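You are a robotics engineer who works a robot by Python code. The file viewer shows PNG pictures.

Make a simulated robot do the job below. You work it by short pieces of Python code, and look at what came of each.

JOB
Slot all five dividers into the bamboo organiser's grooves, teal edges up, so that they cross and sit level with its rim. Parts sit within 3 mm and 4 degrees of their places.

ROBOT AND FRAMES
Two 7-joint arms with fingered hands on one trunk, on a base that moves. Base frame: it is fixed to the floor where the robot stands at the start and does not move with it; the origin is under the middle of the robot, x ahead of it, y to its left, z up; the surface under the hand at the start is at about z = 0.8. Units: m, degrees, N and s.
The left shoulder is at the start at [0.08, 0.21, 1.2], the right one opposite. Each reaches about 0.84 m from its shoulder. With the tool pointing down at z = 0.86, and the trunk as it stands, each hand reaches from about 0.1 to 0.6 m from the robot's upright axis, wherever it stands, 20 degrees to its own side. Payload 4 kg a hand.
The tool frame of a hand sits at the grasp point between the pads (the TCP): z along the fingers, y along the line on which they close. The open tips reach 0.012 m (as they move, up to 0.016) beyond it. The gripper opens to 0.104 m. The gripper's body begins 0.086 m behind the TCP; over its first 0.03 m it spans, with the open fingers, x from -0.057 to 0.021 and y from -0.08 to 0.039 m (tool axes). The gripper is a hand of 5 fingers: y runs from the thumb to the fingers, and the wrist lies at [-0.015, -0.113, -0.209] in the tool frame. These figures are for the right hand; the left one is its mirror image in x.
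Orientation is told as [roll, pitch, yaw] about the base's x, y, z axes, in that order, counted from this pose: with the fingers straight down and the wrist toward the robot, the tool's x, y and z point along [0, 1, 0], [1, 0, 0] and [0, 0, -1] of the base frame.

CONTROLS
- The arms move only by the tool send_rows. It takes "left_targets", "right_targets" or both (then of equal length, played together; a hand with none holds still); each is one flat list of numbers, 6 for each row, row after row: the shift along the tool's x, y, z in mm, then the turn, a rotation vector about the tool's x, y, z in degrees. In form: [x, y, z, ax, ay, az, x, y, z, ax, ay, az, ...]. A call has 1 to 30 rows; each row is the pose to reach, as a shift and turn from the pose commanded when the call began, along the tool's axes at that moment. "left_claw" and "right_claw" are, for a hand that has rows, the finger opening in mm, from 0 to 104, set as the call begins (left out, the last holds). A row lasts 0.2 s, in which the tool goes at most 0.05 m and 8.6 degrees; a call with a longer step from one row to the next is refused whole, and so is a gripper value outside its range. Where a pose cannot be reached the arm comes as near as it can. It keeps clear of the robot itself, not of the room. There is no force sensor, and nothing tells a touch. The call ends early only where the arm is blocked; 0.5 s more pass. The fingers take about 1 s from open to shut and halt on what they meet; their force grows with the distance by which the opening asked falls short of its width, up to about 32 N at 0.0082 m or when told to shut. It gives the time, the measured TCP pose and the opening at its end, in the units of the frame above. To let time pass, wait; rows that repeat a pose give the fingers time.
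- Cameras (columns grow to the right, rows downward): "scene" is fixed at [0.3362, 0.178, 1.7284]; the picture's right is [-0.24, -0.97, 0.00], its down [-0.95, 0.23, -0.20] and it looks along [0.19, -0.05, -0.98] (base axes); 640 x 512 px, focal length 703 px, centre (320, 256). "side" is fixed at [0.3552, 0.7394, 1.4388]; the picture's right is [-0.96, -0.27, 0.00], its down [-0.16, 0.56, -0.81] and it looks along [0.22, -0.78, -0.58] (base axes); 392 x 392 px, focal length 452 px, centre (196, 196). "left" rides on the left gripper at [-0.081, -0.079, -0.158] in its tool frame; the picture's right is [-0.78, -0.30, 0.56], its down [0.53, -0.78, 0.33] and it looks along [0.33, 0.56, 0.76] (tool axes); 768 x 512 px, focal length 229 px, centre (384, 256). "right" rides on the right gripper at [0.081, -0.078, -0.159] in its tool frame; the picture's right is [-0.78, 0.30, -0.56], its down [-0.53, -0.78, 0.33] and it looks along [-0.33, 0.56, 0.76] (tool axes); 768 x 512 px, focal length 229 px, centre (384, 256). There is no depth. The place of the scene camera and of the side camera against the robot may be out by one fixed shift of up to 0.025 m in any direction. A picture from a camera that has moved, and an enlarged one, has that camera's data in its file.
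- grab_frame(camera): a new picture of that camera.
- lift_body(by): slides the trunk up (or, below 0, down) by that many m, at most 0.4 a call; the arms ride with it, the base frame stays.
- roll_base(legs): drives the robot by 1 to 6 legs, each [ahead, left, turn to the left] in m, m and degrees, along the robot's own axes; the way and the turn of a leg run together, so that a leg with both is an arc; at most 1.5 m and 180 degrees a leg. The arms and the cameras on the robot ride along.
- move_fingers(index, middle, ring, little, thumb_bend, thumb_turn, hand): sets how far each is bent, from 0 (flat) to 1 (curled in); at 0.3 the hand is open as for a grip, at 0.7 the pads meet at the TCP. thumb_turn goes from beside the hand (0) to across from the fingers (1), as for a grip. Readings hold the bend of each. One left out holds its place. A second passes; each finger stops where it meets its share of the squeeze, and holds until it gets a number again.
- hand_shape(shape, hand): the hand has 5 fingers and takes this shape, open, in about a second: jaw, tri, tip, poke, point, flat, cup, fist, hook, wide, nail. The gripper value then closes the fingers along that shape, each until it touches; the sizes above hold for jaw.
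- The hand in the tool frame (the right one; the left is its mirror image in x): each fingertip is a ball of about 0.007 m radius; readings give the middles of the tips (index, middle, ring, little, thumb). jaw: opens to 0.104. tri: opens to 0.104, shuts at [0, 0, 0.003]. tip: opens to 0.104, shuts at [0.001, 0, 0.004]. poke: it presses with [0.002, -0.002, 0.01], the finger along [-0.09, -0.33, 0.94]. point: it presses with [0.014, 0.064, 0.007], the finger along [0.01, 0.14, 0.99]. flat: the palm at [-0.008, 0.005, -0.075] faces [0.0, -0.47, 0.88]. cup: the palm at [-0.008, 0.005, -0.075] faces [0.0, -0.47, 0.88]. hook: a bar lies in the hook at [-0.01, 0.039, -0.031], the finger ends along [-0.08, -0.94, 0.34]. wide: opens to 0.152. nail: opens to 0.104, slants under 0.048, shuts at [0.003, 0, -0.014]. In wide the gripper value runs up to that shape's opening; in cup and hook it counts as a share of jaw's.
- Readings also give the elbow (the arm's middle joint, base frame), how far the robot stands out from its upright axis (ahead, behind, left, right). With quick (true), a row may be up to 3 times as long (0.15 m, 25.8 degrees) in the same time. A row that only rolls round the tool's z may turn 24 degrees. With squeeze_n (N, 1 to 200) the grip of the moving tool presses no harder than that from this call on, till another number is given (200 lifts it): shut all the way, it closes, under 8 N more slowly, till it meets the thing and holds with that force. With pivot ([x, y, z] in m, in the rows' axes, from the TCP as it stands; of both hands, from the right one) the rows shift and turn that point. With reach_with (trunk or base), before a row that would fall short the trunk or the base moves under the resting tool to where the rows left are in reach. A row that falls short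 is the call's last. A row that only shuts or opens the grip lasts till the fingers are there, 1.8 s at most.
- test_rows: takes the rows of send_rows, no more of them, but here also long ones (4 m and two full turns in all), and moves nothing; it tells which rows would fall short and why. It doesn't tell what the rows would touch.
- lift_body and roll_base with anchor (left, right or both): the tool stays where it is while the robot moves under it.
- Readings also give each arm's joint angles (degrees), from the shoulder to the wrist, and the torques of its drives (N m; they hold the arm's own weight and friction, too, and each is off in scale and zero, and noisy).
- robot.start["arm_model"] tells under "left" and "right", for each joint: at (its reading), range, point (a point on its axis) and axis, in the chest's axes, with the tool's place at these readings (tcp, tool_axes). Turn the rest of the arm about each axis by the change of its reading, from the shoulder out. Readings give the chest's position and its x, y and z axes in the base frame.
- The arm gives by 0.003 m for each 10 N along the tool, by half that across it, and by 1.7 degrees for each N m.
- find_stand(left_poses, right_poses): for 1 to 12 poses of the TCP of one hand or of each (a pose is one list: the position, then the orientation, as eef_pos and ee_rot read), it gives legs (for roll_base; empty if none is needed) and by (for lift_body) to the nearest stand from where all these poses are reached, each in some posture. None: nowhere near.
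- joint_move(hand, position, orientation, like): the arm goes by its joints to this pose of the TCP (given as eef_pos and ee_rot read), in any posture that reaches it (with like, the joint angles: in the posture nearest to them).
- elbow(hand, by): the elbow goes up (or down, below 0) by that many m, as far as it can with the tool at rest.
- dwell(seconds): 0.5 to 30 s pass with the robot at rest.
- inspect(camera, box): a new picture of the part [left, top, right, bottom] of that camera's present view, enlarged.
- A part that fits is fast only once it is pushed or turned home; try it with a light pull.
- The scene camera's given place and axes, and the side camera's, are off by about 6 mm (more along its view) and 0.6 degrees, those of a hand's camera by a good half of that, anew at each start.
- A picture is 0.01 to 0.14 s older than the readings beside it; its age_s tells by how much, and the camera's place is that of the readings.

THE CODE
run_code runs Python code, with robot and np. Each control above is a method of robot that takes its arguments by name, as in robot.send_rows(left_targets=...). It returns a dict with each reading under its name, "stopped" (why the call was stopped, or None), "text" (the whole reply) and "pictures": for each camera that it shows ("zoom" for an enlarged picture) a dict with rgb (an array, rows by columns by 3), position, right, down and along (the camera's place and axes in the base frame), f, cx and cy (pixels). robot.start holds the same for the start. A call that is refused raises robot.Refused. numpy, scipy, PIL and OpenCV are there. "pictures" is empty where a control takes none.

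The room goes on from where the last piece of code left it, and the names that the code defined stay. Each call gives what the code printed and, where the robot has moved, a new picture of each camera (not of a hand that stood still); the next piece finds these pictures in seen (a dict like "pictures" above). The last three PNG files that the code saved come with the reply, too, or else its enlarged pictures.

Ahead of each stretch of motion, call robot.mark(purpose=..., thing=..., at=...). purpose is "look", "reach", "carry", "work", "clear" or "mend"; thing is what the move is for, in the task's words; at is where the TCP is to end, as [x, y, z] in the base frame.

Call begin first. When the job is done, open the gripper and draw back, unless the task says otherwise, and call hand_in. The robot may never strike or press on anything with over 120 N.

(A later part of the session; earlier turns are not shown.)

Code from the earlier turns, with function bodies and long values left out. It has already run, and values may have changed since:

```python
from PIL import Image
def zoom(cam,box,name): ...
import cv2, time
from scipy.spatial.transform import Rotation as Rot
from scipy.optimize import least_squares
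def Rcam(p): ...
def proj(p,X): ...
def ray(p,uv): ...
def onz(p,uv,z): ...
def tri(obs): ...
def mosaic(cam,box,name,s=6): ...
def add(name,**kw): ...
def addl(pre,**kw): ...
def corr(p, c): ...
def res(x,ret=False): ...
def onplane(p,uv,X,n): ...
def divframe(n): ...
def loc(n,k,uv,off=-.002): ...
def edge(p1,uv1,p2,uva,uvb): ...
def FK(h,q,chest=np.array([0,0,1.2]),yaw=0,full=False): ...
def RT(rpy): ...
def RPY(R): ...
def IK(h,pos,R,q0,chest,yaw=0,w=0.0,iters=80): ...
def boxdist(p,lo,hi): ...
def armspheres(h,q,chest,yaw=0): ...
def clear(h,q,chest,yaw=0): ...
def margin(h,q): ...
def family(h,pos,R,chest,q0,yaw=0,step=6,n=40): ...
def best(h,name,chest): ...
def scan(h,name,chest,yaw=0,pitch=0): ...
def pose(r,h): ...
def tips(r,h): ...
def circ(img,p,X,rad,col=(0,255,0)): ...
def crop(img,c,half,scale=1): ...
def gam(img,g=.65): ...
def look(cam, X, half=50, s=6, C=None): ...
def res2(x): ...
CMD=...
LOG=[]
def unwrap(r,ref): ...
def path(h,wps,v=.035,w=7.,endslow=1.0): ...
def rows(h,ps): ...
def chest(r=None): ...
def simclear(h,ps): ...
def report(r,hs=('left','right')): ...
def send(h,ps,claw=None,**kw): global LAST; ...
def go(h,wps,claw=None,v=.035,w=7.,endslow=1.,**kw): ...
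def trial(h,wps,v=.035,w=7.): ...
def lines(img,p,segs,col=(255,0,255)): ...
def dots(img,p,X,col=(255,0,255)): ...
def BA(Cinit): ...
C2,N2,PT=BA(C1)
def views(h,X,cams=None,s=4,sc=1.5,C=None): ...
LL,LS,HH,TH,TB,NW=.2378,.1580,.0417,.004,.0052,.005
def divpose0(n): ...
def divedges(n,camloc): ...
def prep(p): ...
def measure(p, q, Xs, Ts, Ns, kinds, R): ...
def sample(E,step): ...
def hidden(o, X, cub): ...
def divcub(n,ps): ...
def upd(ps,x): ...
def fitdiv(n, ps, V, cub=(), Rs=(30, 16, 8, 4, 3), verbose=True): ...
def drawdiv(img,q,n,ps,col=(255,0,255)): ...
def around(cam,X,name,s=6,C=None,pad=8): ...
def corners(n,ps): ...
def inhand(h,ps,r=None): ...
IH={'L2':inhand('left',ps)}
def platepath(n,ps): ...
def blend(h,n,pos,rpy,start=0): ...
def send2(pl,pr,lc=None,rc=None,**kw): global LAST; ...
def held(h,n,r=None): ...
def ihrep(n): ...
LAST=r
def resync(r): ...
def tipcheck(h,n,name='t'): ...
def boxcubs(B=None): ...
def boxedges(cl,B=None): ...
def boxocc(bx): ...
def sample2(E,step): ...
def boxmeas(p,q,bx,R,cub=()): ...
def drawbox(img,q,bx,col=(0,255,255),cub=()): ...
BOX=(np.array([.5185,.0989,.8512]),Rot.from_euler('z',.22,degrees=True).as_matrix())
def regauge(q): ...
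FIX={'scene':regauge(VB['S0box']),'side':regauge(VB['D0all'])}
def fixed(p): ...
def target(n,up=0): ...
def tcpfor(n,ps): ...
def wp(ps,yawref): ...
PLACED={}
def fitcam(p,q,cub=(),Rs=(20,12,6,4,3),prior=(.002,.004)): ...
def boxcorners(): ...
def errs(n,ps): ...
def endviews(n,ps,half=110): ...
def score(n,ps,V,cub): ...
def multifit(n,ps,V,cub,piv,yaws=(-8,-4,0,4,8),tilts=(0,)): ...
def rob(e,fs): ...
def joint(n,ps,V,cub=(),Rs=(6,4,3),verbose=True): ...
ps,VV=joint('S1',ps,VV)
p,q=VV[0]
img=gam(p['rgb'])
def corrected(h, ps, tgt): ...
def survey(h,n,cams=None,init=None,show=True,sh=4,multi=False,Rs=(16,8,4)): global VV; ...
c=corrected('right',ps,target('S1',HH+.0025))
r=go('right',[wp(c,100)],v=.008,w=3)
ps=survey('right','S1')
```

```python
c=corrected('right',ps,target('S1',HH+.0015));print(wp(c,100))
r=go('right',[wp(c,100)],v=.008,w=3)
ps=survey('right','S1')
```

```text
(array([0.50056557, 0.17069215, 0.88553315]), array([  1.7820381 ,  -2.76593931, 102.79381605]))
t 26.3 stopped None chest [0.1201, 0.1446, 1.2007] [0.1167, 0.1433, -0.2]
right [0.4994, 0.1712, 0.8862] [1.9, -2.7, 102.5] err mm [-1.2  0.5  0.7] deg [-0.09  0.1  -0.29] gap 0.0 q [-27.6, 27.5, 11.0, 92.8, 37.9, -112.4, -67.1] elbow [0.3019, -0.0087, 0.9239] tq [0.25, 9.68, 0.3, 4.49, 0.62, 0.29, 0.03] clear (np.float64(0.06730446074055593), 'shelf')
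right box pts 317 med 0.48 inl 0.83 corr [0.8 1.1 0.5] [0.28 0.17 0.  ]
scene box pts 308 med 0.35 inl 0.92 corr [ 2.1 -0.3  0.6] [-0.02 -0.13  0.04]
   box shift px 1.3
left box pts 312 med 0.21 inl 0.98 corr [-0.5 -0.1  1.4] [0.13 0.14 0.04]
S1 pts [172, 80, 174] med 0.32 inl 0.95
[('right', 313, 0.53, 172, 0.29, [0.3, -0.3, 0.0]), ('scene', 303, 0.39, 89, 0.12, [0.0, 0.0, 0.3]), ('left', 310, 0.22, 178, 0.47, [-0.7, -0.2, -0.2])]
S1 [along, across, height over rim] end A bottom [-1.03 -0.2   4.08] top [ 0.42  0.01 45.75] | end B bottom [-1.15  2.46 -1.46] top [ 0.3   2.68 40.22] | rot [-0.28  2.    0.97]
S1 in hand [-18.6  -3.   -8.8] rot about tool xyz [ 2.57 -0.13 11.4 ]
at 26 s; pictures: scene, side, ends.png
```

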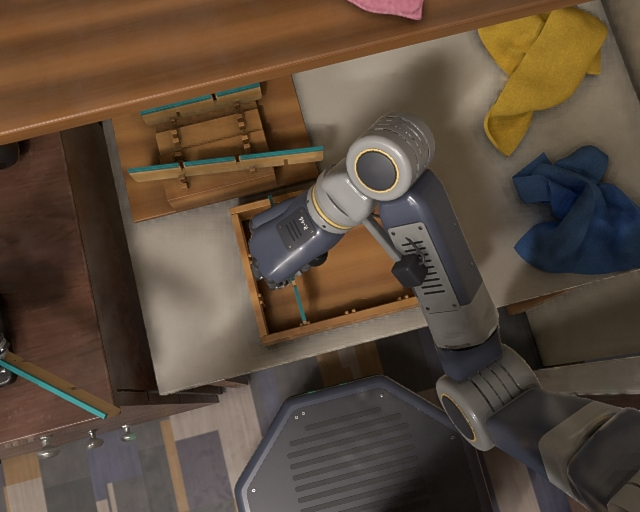

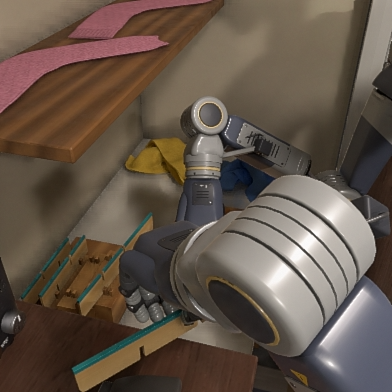

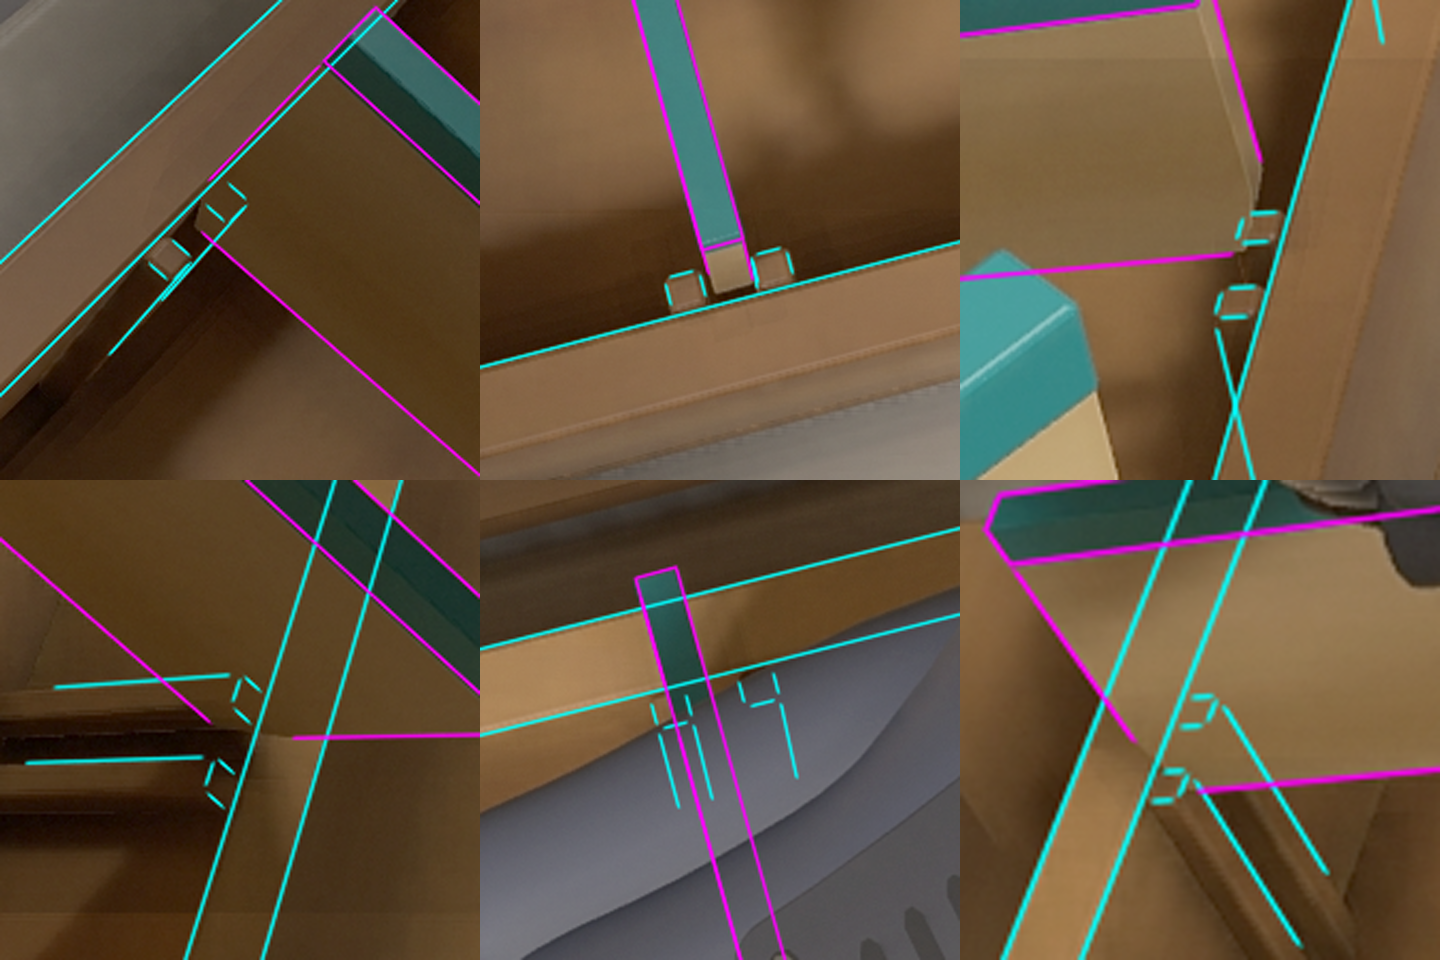

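```python
for h,c_,rr_ in LOG[-4:]: print(rr_['time_s'],rr_['right_fingertips'],rr_['right_bend'],rr_['right_finger_gap'])
print(r['text'][:600])
p=look('right',CMD['right'][0],C=C2,s=5);img=gam(p['rgb']);q=corr(p,C2['right']);circ(img,q,tips(r,'right'),.007);Image.fromarray(cv2.resize(img,None,fx=1.6,fy=1.6,interpolation=cv2.INTER_CUBIC)).save('t.png')
p=look('left',CMD['right'][0],C=C2,s=6);img=gam(p['rgb']);Image.fromarray(cv2.resize(img,None,fx=1.6,fy=1.6,interpolation=cv2.INTER_CUBIC)).save('t2.png')
```

```text
20.0 [[0.0061, 0.0084, 0.0048], [-0.0109, 0.0061, 0.0026], [-0.0281, 0.0039, 0.0007], [-0.0423, 0.0042, -0.0122], [-0.0006, -0.0069, 0.0027]] [0.7, 0.7, 0.7, 0.71, 0.7, 1.0] 0.0
24.3 [[0.0061, 0.0084, 0.0048], [-0.0095, 0.0051, 0.0036], [-0.0274, 0.002, -0.0005], [-0.0423, 0.0027, -0.0121], [0.0003, -0.0069, 0.003]] [0.69, 0.71, 0.71, 0.71, 0.7, 1.0] 0.0
25.8 [[0.0061, 0.0084, 0.0048], [-0.0095, 0.0051, 0.0036], [-0.0274, 0.002, -0.0005], [-0.0423, 0.0027, -0.0121], [0.0003, -0.0069, 0.003]] [0.69, 0.71, 0.71, 0.71, 0.7, 1.0] 0.0
26.3 [[0.0058, 0.0081, 0.0042], [-0.0106, 0.0058, 0.004], [-0.0277, 0.0034, 0.0007], [-0.0423, 0.0027, -0.0121], [0.0, -0.0059, 0.0026]] [0.7, 0.7, 0.71, 0.71, 0.7, 1.0] 0.0
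time_s: 26.3
left_eef_pos: [0.4588, 0.4535, 1.084]
left_ee_rot: [0.0, -8.0, -45.3]
left_finger_gap: 0.0015
left_shape: jaw
left_bend: [0.7, 0.7, 0.71, 0.71, 0.7, 1.0]
left_fingertips: [[-0.0071, 0.0066, 0.0029], [0.0105, 0.0057, 0.0028], [0.0266, 0.0051, 0.0011], [0.0411, 0.0046, -0.0119], [-0.0013, -0.0066, 0.0019]]
left_joint angles: [86.4, 58.2, -40.6, 116.8, 99.5, -104.7, -22.4]
left_joint torques: [-0.43, 8.97, 2.59, -0.11, 0.31, 0.82, 0.06]
left_elbow: [0.202, 0.599, 1.0304]
right_eef_pos: [0.4994, 0.1712, 0.8862]
right_ee_rot: [1.9, -2.7, 102.5]
right_finger_gap: 0.0
right_shape: jaw
ri
at 26 s; pictures: t.png, t2.png
```

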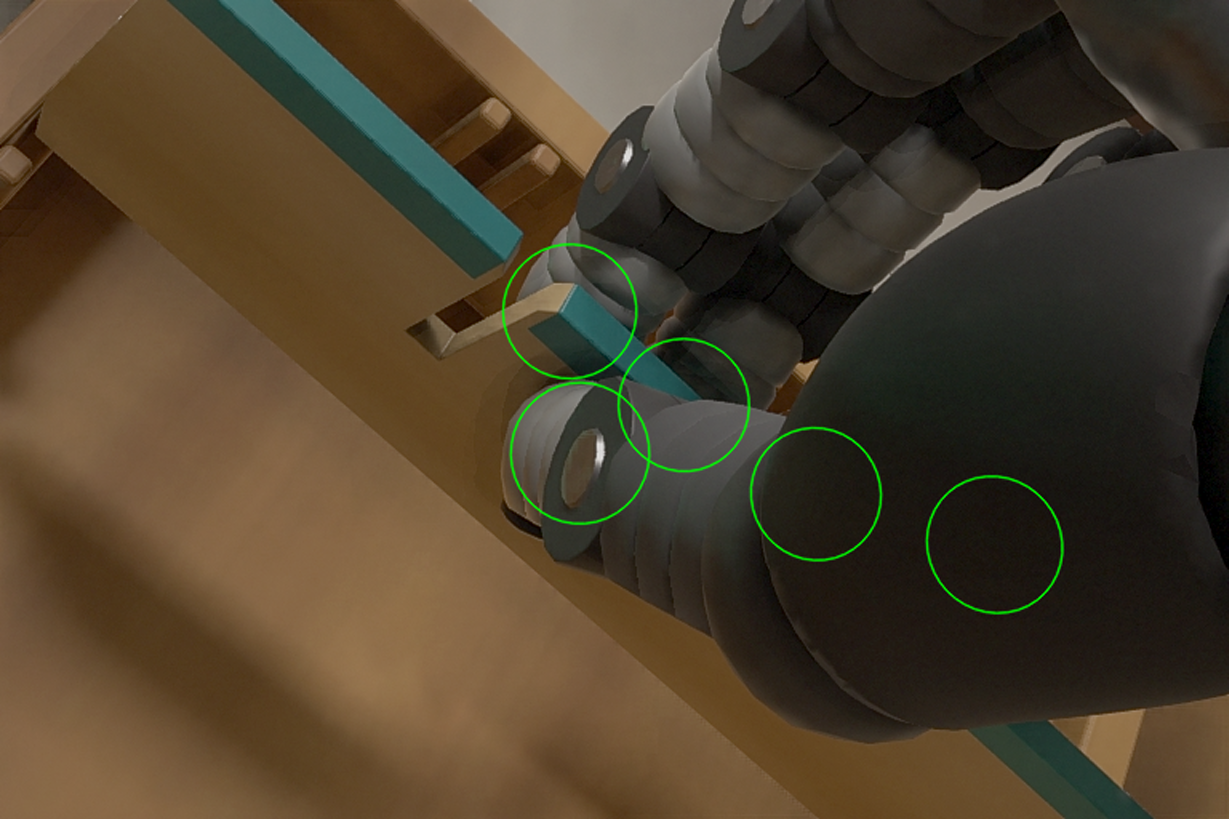

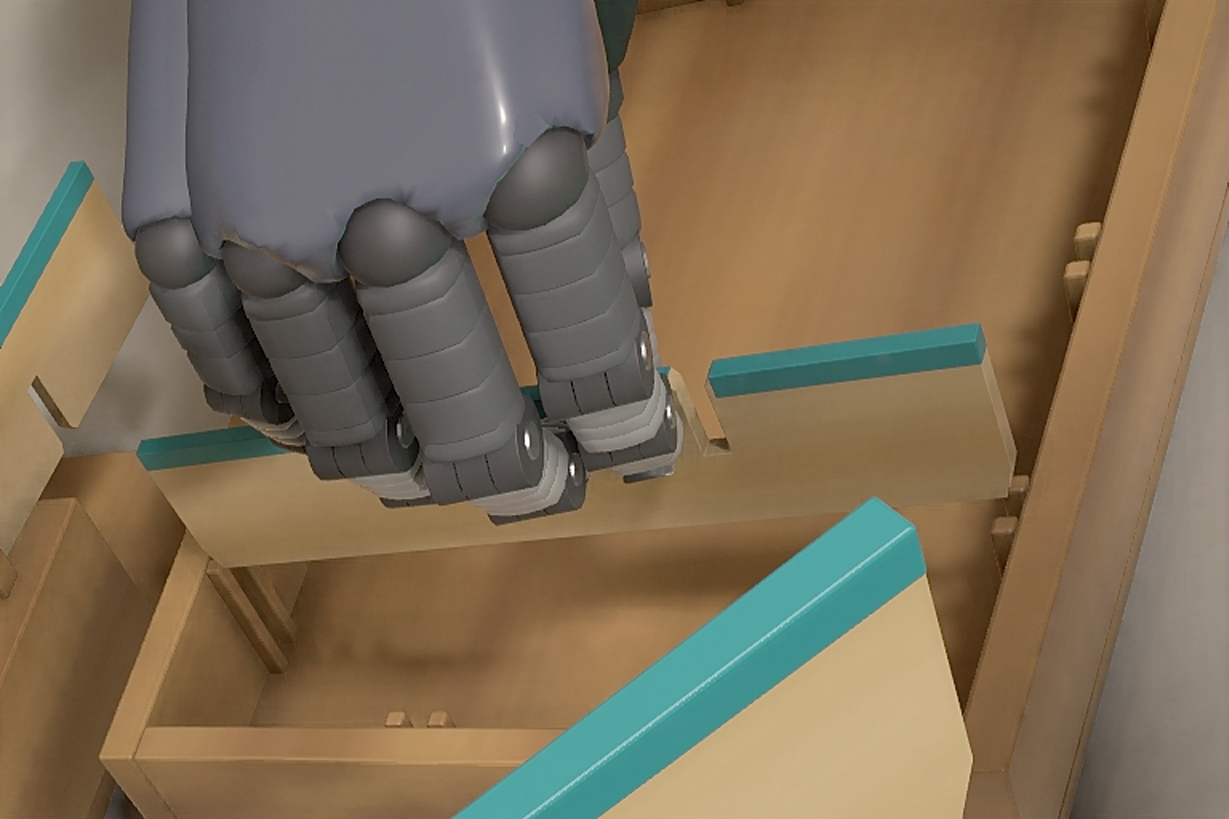

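```python
def quickih(h,n,multi=False):
    a=around(h,corners(n,held(h,n)),'q_'+h,s=3,pad=14);V=[(a,corr(a,C2[h]))]
    ps=multifit(n,held(h,n),V,(),pose(LAST,h)[0],yaws=(-4,0,4)) if multi else fitdiv(n,held(h,n),V,(),Rs=(16,10,6,3),verbose=False)
    IH[n]=inhand(h,ps);ihrep(n);import os;os.remove('q_'+h+'.png');return ps
for i in range(5):
    if i: r=robot.dwell(seconds=.5+.1*(i%3));LAST=r
    print(r['time_s'],r['right_eef_pos'],r['right_finger_gap'],r['left_finger_gap'])
    quickih('left','L2');quickih('right','S1')
```

```text
26.3 [0.4994, 0.1712, 0.8862] 0.0 0.0015
L2 in hand [-5.3  0.7 -3.8] rot about tool xyz [ 1.82 -1.71 -5.35]
S1 in hand [-17.4  -4.1  -9. ] rot about tool xyz [ 2.44  0.41 11.2 ]
26.9 [0.4995, 0.1713, 0.8863] 0.0 0.0015
L2 in hand [-5.3  0.6 -3.9] rot about tool xyz [ 1.71 -1.59 -5.54]
S1 in hand [-17.1  -4.4  -9.3] rot about tool xyz [ 1.94  0.01 11.44]
27.6 [0.4995, 0.1713, 0.8863] 0.0 0.0015
L2 in hand [-5.2  0.7 -3.9] rot about tool xyz [ 1.72 -1.68 -5.54]
S1 in hand [-17.1  -4.5  -9.3] rot about tool xyz [ 1.92 -0.02 11.49]
28.1 [0.4995, 0.1713, 0.8863] 0.0 0.0015
L2 in hand [-5.3  0.6 -3.9] rot about tool xyz [ 1.72 -1.68 -5.54]
S1 in hand [-17.1  -4.5  -9.4] rot about tool xyz [ 1.89  0.01 11.47]
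28.7 [0.4995, 0.1713, 0.8863] 0.0 0.0015
L2 in hand [-5.3  0.7 -3.9] rot about tool xyz [ 1.72 -1.68 -5.54]
S1 in hand [-17.1  -4.5  -9.3] rot about tool xyz [ 1.92 -0.02 11.49]
at 29 s; pictures: scene, side, 340_zoom.png, 341_zoom.png, 343_zoom.png
```

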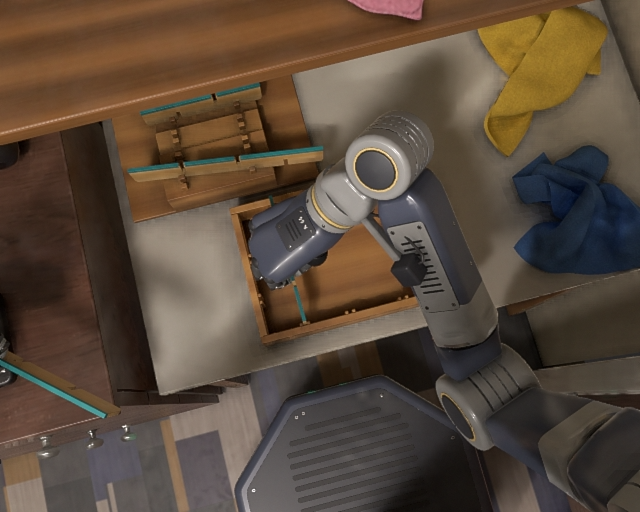

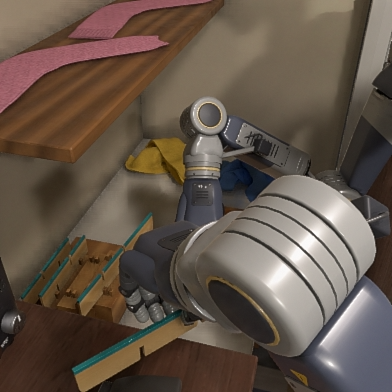

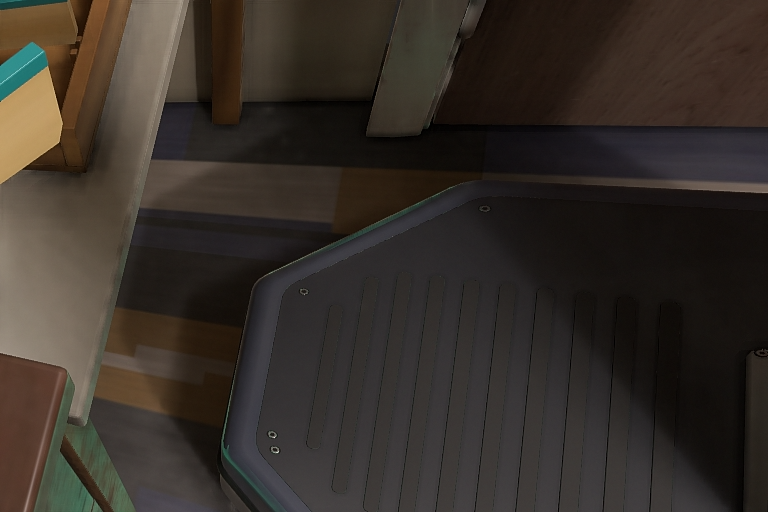

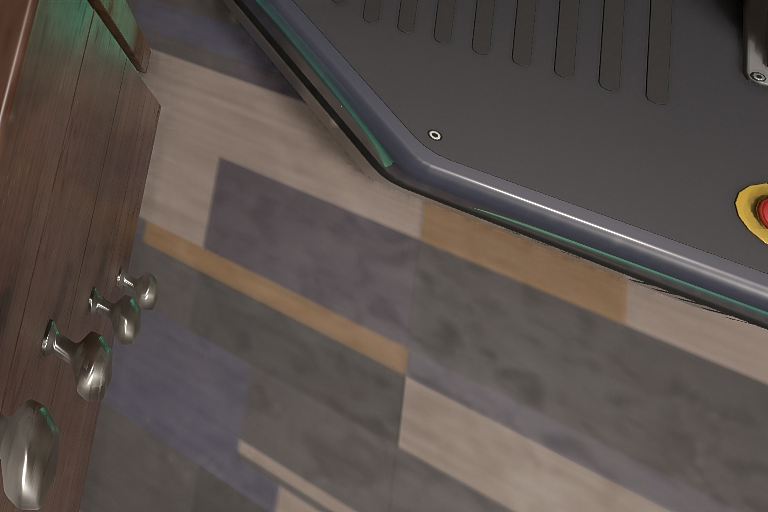

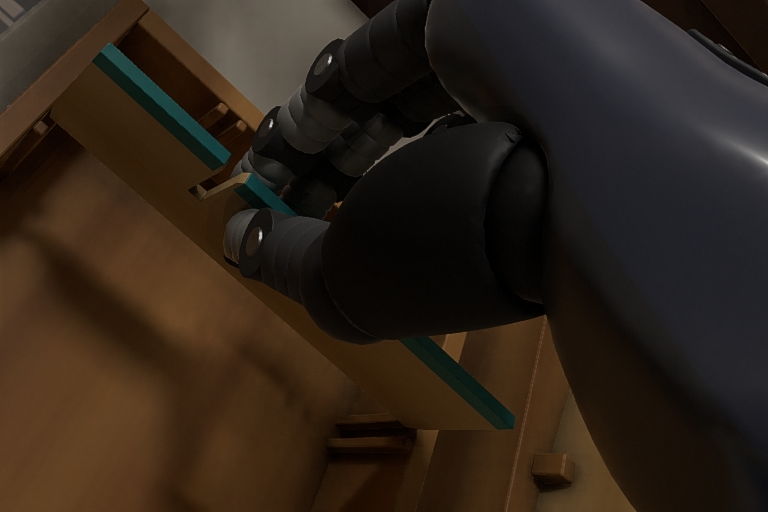

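```python
ps=survey('right','S1')
```

```text
right box pts 319 med 0.44 inl 0.87 corr [1.4 1.3 0.7] [ 0.3  -0.1   0.14]
scene box pts 291 med 0.32 inl 0.96 corr [1.3 0.2 0.5] [ 0.01 -0.08  0.03]
   box shift px 1.1
left box pts 316 med 0.22 inl 0.98 corr [-0.4  0.   1.4] [0.14 0.14 0.03]
S1 pts [169, 82, 182] med 0.3 inl 0.94
[('right', 313, 0.46, 170, 0.35, [0.3, -0.3, 0.1]), ('scene', 303, 0.39, 82, 0.19, [0.0, 0.0, 0.3]), ('left', 308, 0.21, 181, 0.39, [-0.8, -0.4, -0.2])]
S1 [along, across, height over rim] end A bottom [-1.07  0.    3.6 ] top [ 0.29  0.03 45.28] | end B bottom [-1.17  2.31 -1.52] top [ 0.19  2.34 40.15] | rot [-0.03  1.86  0.84]
S1 in hand [-18.3  -3.3  -8.4] rot about tool xyz [ 2.32 -0.32 11.72]
at 29 s; pictures: ends.png
```

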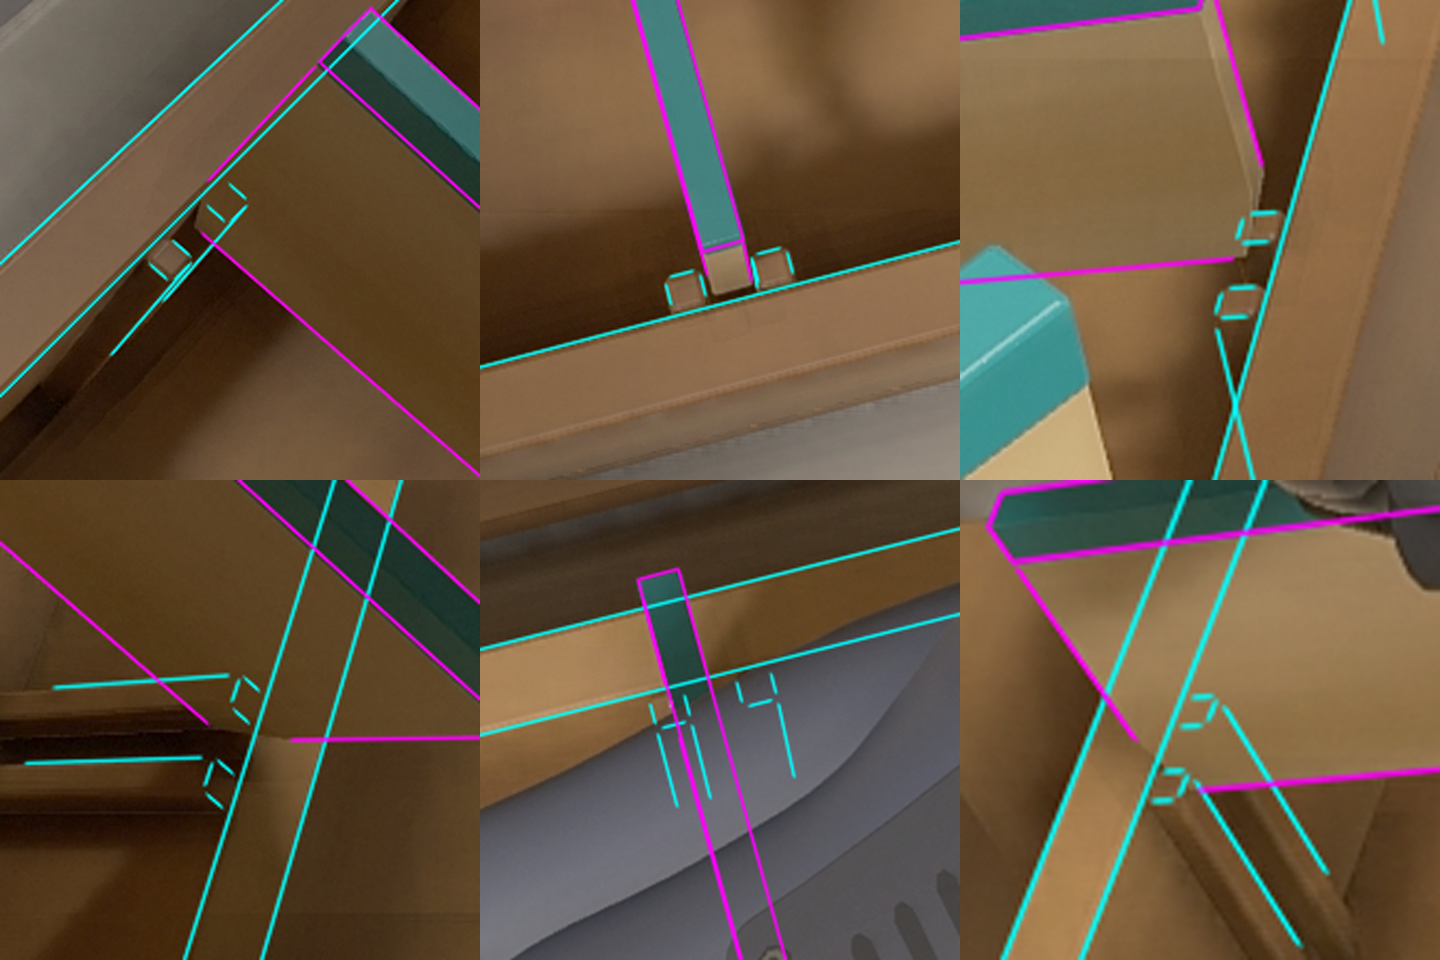

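```python
c=corrected('right',ps,target('S1',HH+.0015));print(wp(c,100))
r=send('right',[c,c])
ps=survey('right','S1')
```

```text
(array([0.50058521, 0.16978569, 0.88540749]), array([ -0.0411436 ,  -2.40186666, 102.04021261]))
t 29.3 stopped None chest [0.12, 0.1446, 1.2007] [0.1167, 0.1433, -0.2]
right [0.4997, 0.1697, 0.8879] [-0.4, -2.3, 102.1] err mm [-0.9 -0.1  2.5] deg [-0.02 -0.37  0.05] gap 0.0 q [-27.7, 26.2, 10.8, 95.1, 37.3, -111.2, -67.6] elbow [0.2964, -0.0128, 0.9232] tq [-0.03, 8.8, 0.19, 4.79, 0.66, 0.44, -0.05] clear (np.float64(0.0708567263696043), 'shelf')
right box pts 323 med 0.55 inl 0.75 corr [0.6 3.2 1.3] [ 0.51 -0.37  0.5 ]
scene box pts 337 med 0.39 inl 0.94 corr [ 2.3 -0.5  0.5] [-0.04 -0.15  0.04]
   box shift px 1.4
left box pts 317 med 0.23 inl 0.99 corr [-0.4  0.   1.5] [0.13 0.13 0.03]
S1 pts [166, 78, 174] med 0.41 inl 0.92
[('right', 321, 0.54, 165, 0.34, [1.4, -0.4, 0.0]), ('scene', 338, 0.45, 79, 0.22, [0.1, 0.0, 0.3]), ('left', 315, 0.24, 168, 0.38, [-0.2, -0.0, 0.1])]
S1 [along, across, height over rim] end A bottom [-0.7  -0.31  2.46] top [ 0.11 -0.15 44.15] | end B bottom [-0.73  0.4  -0.59] top [ 0.08  0.56 41.1 ] | rot [-0.22  1.11  0.26]
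S1 in hand [-18.5  -2.5  -5.9] rot about tool xyz [ 2.44  1.29 11.63]
at 29 s; pictures: scene, side, ends.png
```

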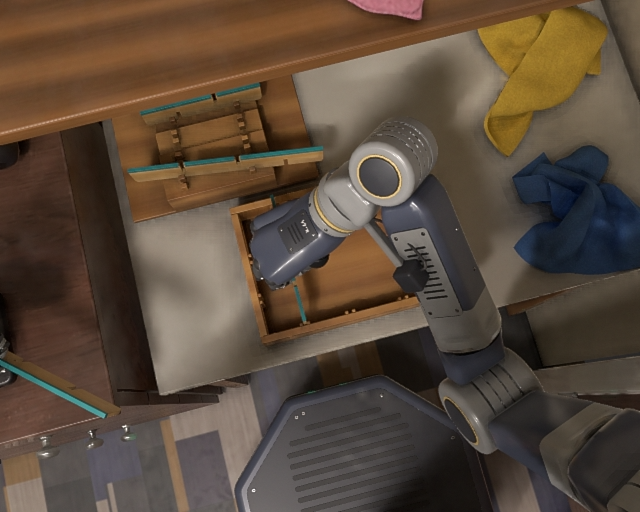

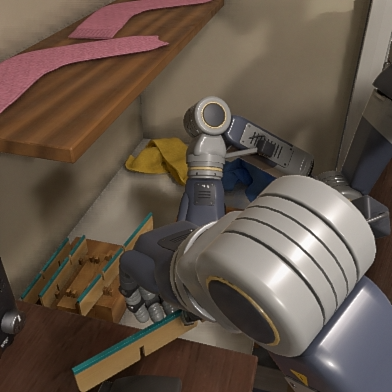

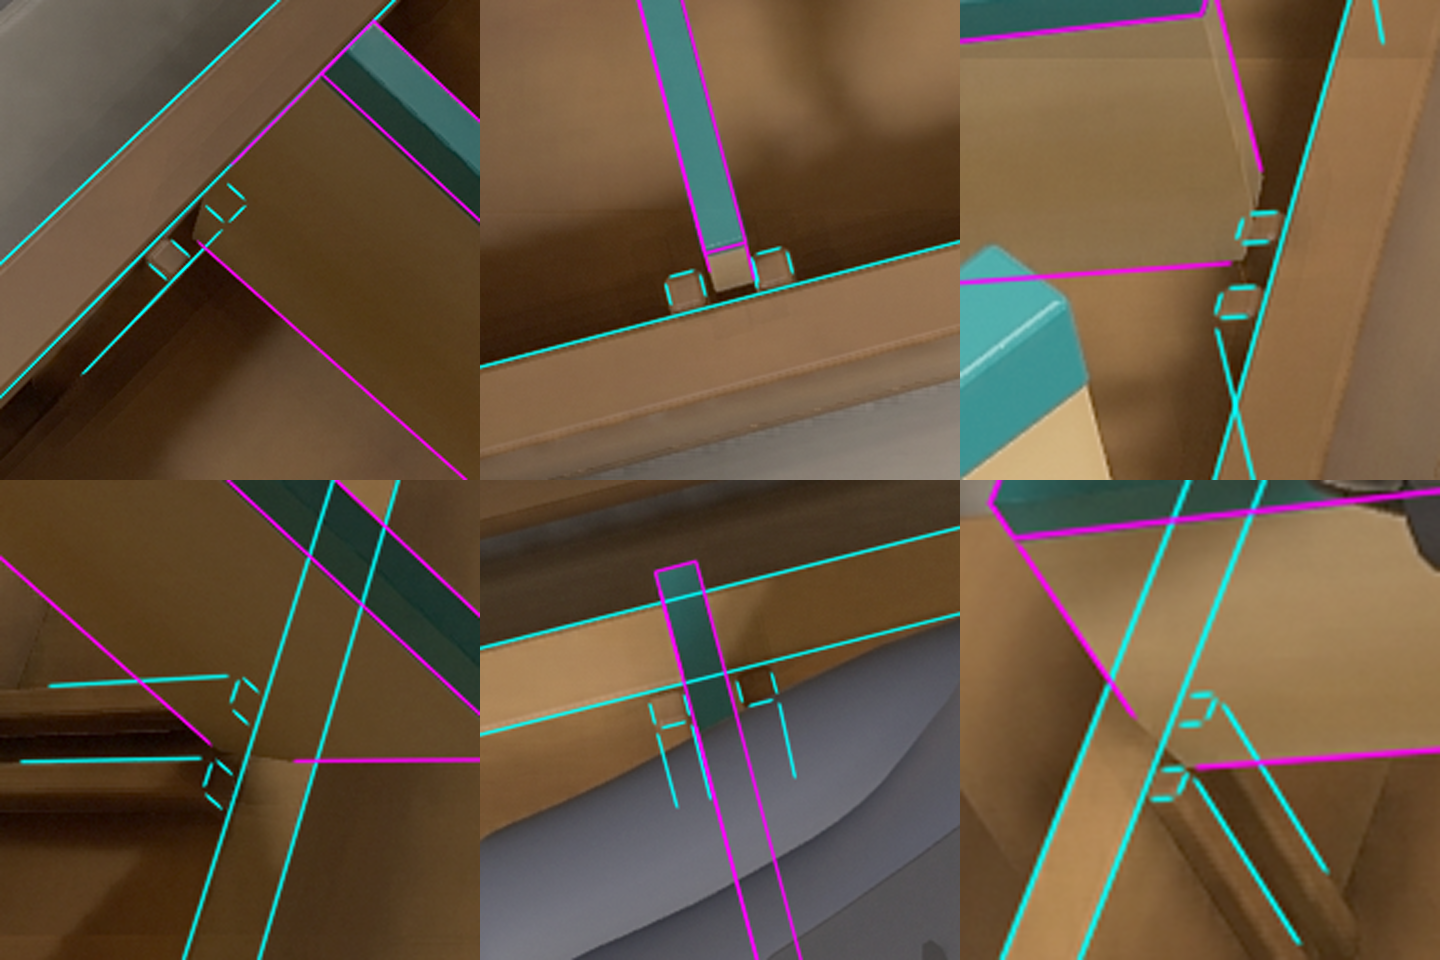

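```python
def descend(h,ps,n,up,nrows,first=None):
    c1=corrected(h,ps,target(n,up));p0,Rr=CMD[h];o=[]
    for k in (np.arange(1,nrows+1)/nrows):
        kk=min(1,k*nrows/(first or 1.5));p=p0+(c1[0]-p0)*np.array([kk,kk,k]);o.append((p,Rot.from_rotvec(Rot.from_matrix(c1[1]@Rr.T).as_rotvec()*kk).as_matrix()@Rr))
    return o
r=send('right',descend('right',ps,'S1',HH-.013,4))
ps=survey('right','S1')
```

```text
t 30.4 stopped None chest [0.1201, 0.1446, 1.2007] [0.1167, 0.1433, -0.2]
right [0.4988, 0.1693, 0.8711] [-1.3, -2.4, 101.9] err mm [-1.8 -0.4 -0. ] deg [ 0.03 -0.12  0.07] gap 0.0 q [-27.7, 23.9, 10.6, 94.7, 36.9, -108.2, -69.6] elbow [0.2879, -0.0166, 0.9202] tq [0.09, 9.09, 0.44, 4.68, 0.72, 0.34, -0.01] clear (np.float64(0.0857499234251923), 'shelf')
right box pts 324 med 0.61 inl 0.79 corr [-2.   3.1  1.5] [0.27 0.17 0.09]
scene box pts 353 med 0.43 inl 0.93 corr [ 2.8 -0.4  0.5] [-0.03 -0.18  0.04]
   box shift px 1.4
left box pts 310 med 0.2 inl 0.97 corr [-0.8 -0.2  1.3] [0.1  0.17 0.04]
S1 pts [156, 83, 170] med 0.32 inl 0.93
[('right', 312, 0.67, 155, 0.33, [0.5, -0.5, 0.1]), ('scene', 347, 0.48, 80, 0.17, [0.1, 0.0, 0.2]), ('left', 314, 0.18, 170, 0.42, [-0.3, -0.3, -0.3])]
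S1 [along, across, height over rim] end A bottom [  0.5   -0.3  -14.66] top [ 0.04 -0.57 27.03] | end B bottom [  0.49  -0.52 -12.9 ] top [ 0.03 -0.78 28.79] | rot [ 0.36 -0.64 -0.08]
S1 in hand [-19.4  -3.   -7.7] rot about tool xyz [ 2.23  0.38 11.72]
at 30 s; pictures: scene, right, side, ends.png
```

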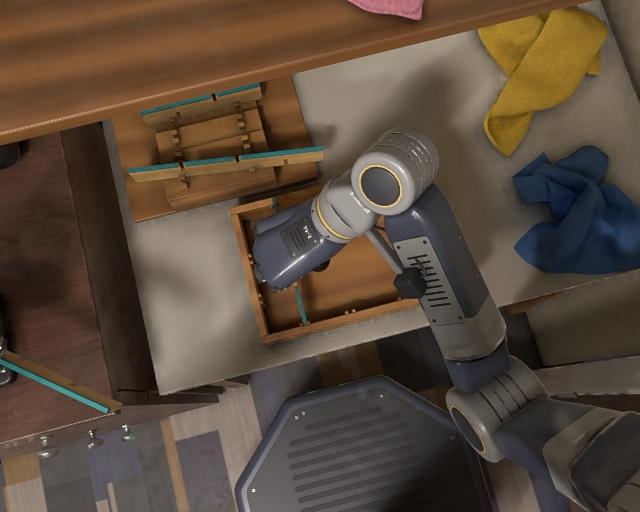

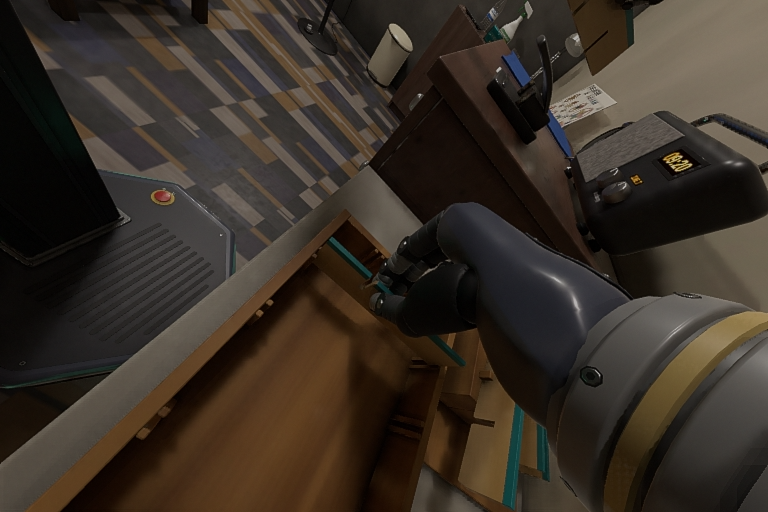

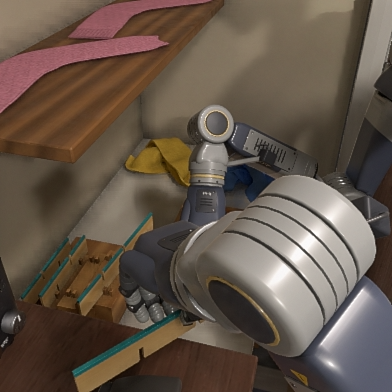

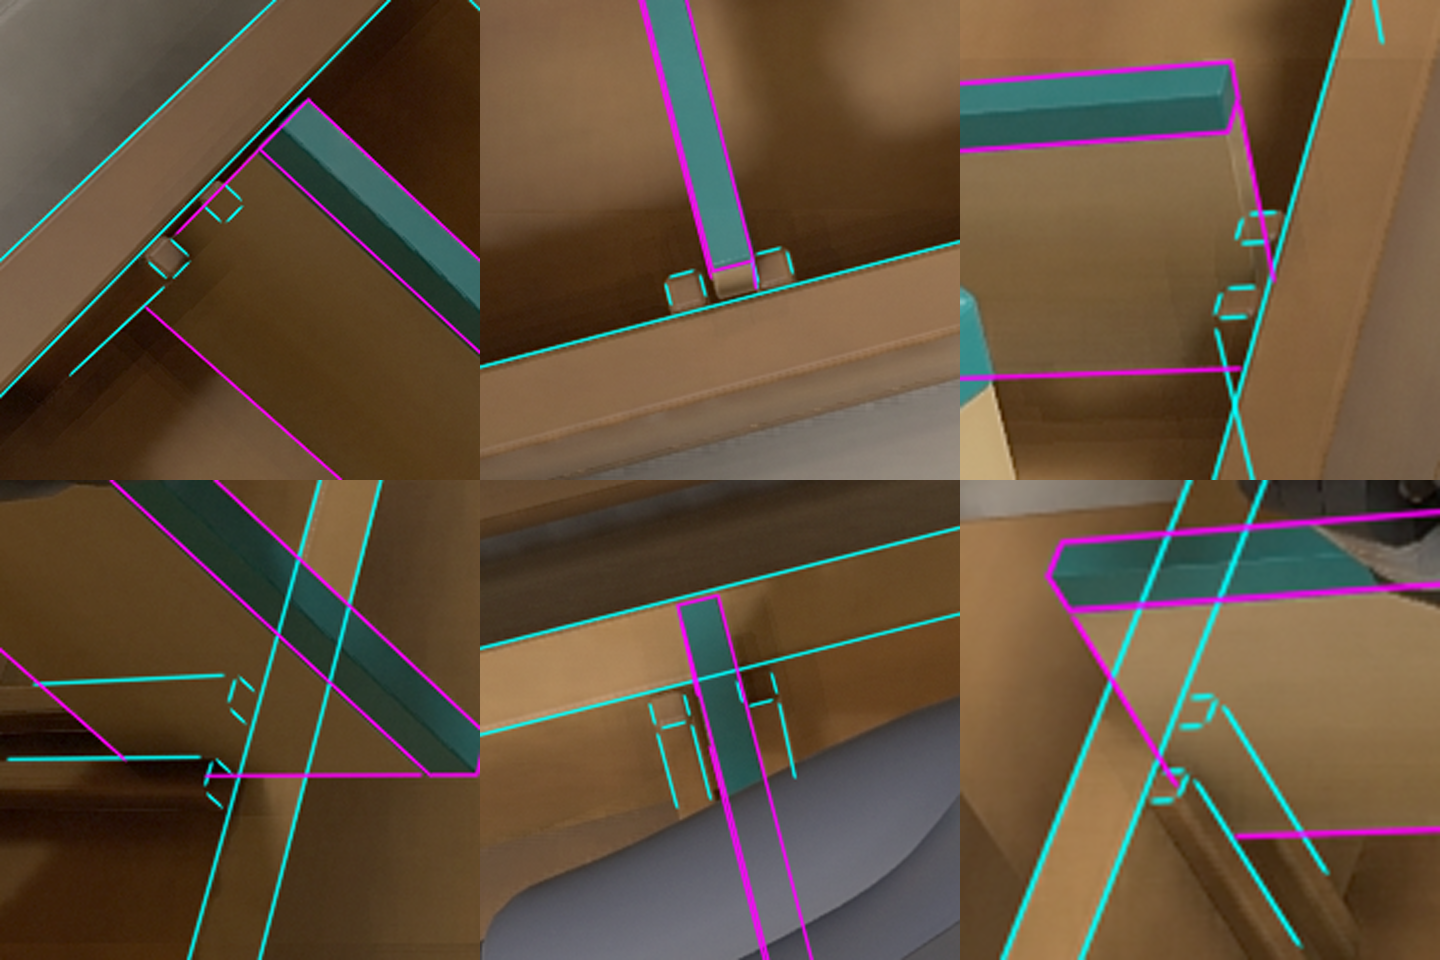

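```python
robot.mark(purpose='work',thing='short divider with two top notches, pressed home',at=[.4995,.170,.842])
r=send('right',descend('right',ps,'S1',-.0015,5))
ps=survey('right','S1',init=target('S1'))
```

```text
t 31.7 stopped None chest [0.12, 0.1446, 1.2008] [0.1167, 0.1433, -0.2]
right [0.4999, 0.1705, 0.8436] [-0.8, -2.0, 101.8] err mm [-0.6  0.2  1.7] deg [-0.1  -0.35 -0.09] gap 0.0 q [-27.6, 21.6, 10.1, 91.9, 36.2, -104.1, -72.1] elbow [0.2773, -0.0223, 0.9145] tq [0.26, 7.45, 0.23, 4.63, 0.39, 0.14, -0.03] clear (np.float64(0.10822325485725331), 'shelf')
right box pts 324 med 0.56 inl 0.81 corr [ 1.6  1.1 -1.7] [0.16 0.01 0.11]
scene box pts 359 med 0.4 inl 0.91 corr [2.4 0.1 0.2] [ 0.01 -0.15  0.03]
   box shift px 0.9
left box pts 333 med 0.21 inl 0.95 corr [-1.  -0.2  1.6] [0.1  0.2  0.05]
S1 pts [132, 92, 110] med 0.21 inl 0.86
[('right', 323, 0.73, 126, 0.19, [0.1, -0.2, 0.1]), ('scene', 358, 0.51, 89, 0.52, [0.0, 0.0, 0.1]), ('left', 328, 0.26, 111, 0.47, [-0.1, -0.7, -0.3])]
S1 [along, across, height over rim] end A bottom [  0.52   0.46 -40.37] top [ 0.18 -0.57  1.31] | end B bottom [  0.52   0.45 -39.08] top [ 0.18 -0.58  2.6 ] | rot [ 1.41 -0.47  0.  ]
S1 in hand [-18.2  -3.8  -9.4] rot about tool xyz [ 0.72 -0.01 11.56]
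at 32 s; pictures: scene, right, side, ends.png
```

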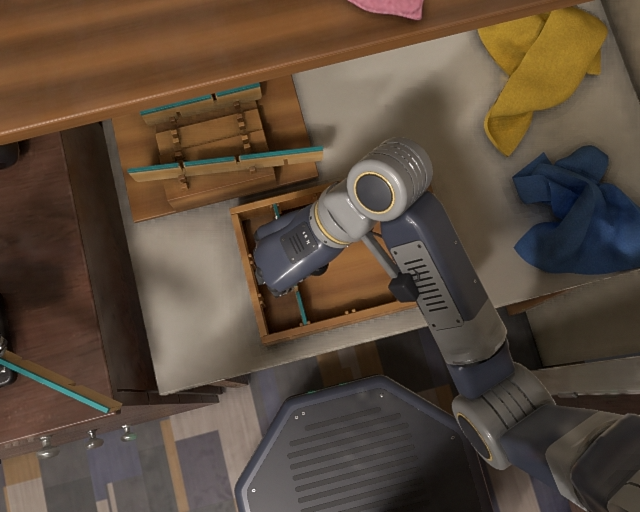

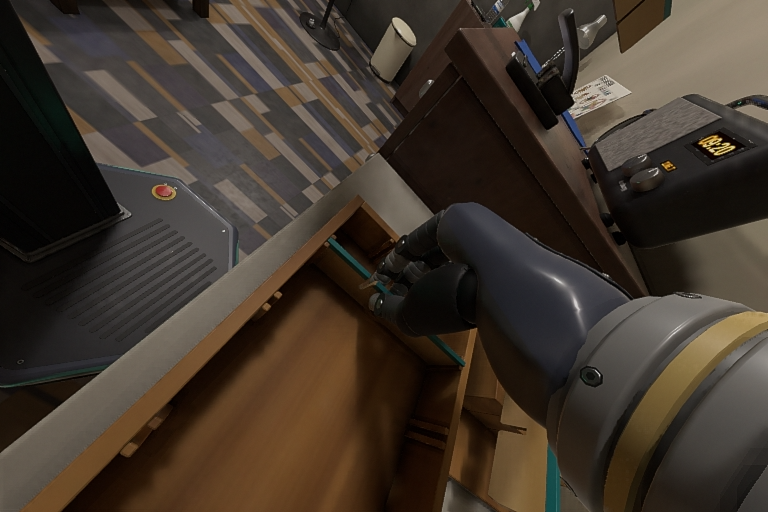

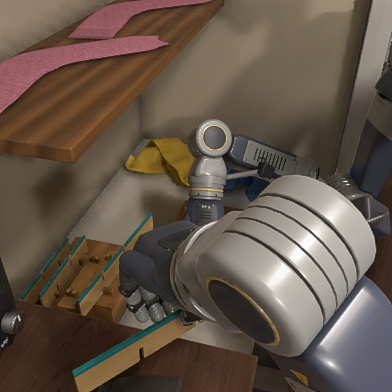

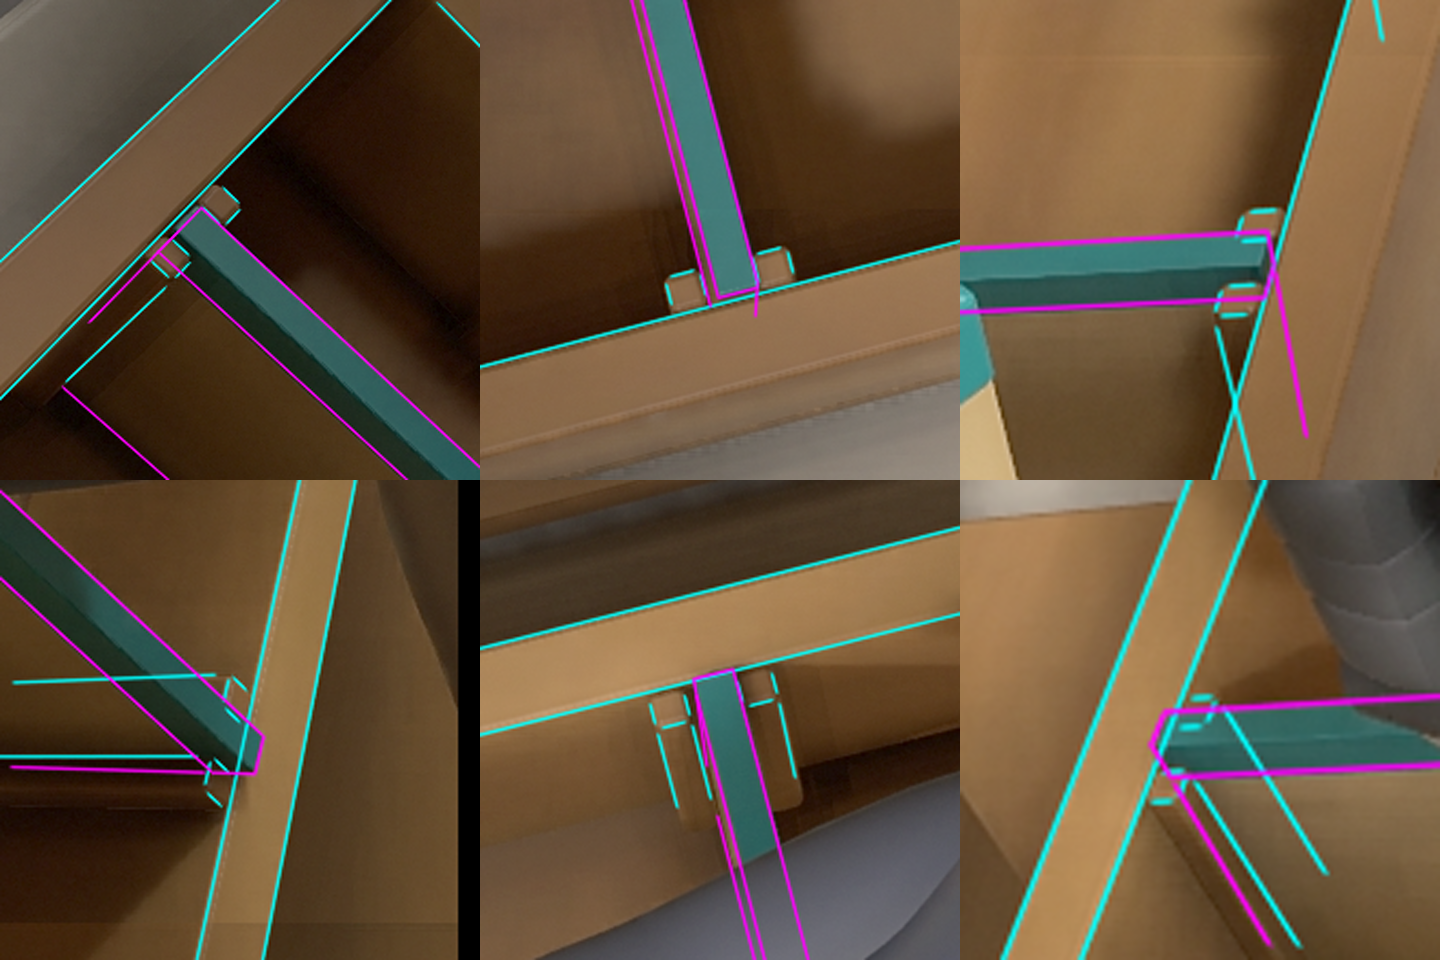

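```python
r=send('right',descend('right',ps,'S1',-.002,2))
ps=survey('right','S1',init=target('S1'))
```

```text
t 32.3 stopped None chest [0.1202, 0.1446, 1.2006] [0.1167, 0.1433, -0.2]
right [0.4999, 0.1714, 0.8426] [-0.2, -1.2, 101.7] err mm [-0.3  0.8  4.5] deg [ 0.41 -0.4  -0.17] gap 0.0 q [-27.8, 22.2, 9.7, 91.2, 35.5, -104.4, -71.4] elbow [0.2801, -0.0194, 0.9139] tq [-0.56, 5.38, -0.16, 2.31, -0.19, 0.06, -0.02] clear (np.float64(0.10692306080567004), 'shelf')
right box pts 315 med 0.7 inl 0.75 corr [-0.5  2.4  0.7] [0.41 0.09 0.09]
scene box pts 346 med 0.44 inl 0.94 corr [ 1.2  0.2 -0. ] [ 0.01 -0.07  0.04]
   box shift px 0.6
left box pts 340 med 0.24 inl 0.93 corr [-1.1 -0.9  1. ] [0.07 0.1  0.03]
S1 pts [131, 71, 105] med 0.27 inl 0.97
[('right', 317, 0.72, 133, 0.12, [0.0, -0.0, 0.0]), ('scene', 346, 0.43, 71, 0.53, [0.0, 0.0, -0.1]), ('left', 340, 0.27, 105, 0.33, [-0.4, -0.4, -0.2])]
S1 [along, across, height over rim] end A bottom [  0.27   0.43 -41.56] top [0.22 0.43 0.14] | end B bottom [  0.27   0.42 -41.39] top [0.22 0.42 0.31] | rot [-0.   -0.06 -0.01]
S1 in hand [-18.1  -3.9  -8.8] rot about tool xyz [ 1.22  0.02 11.48]
at 32 s; pictures: scene, side, ends.png
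```

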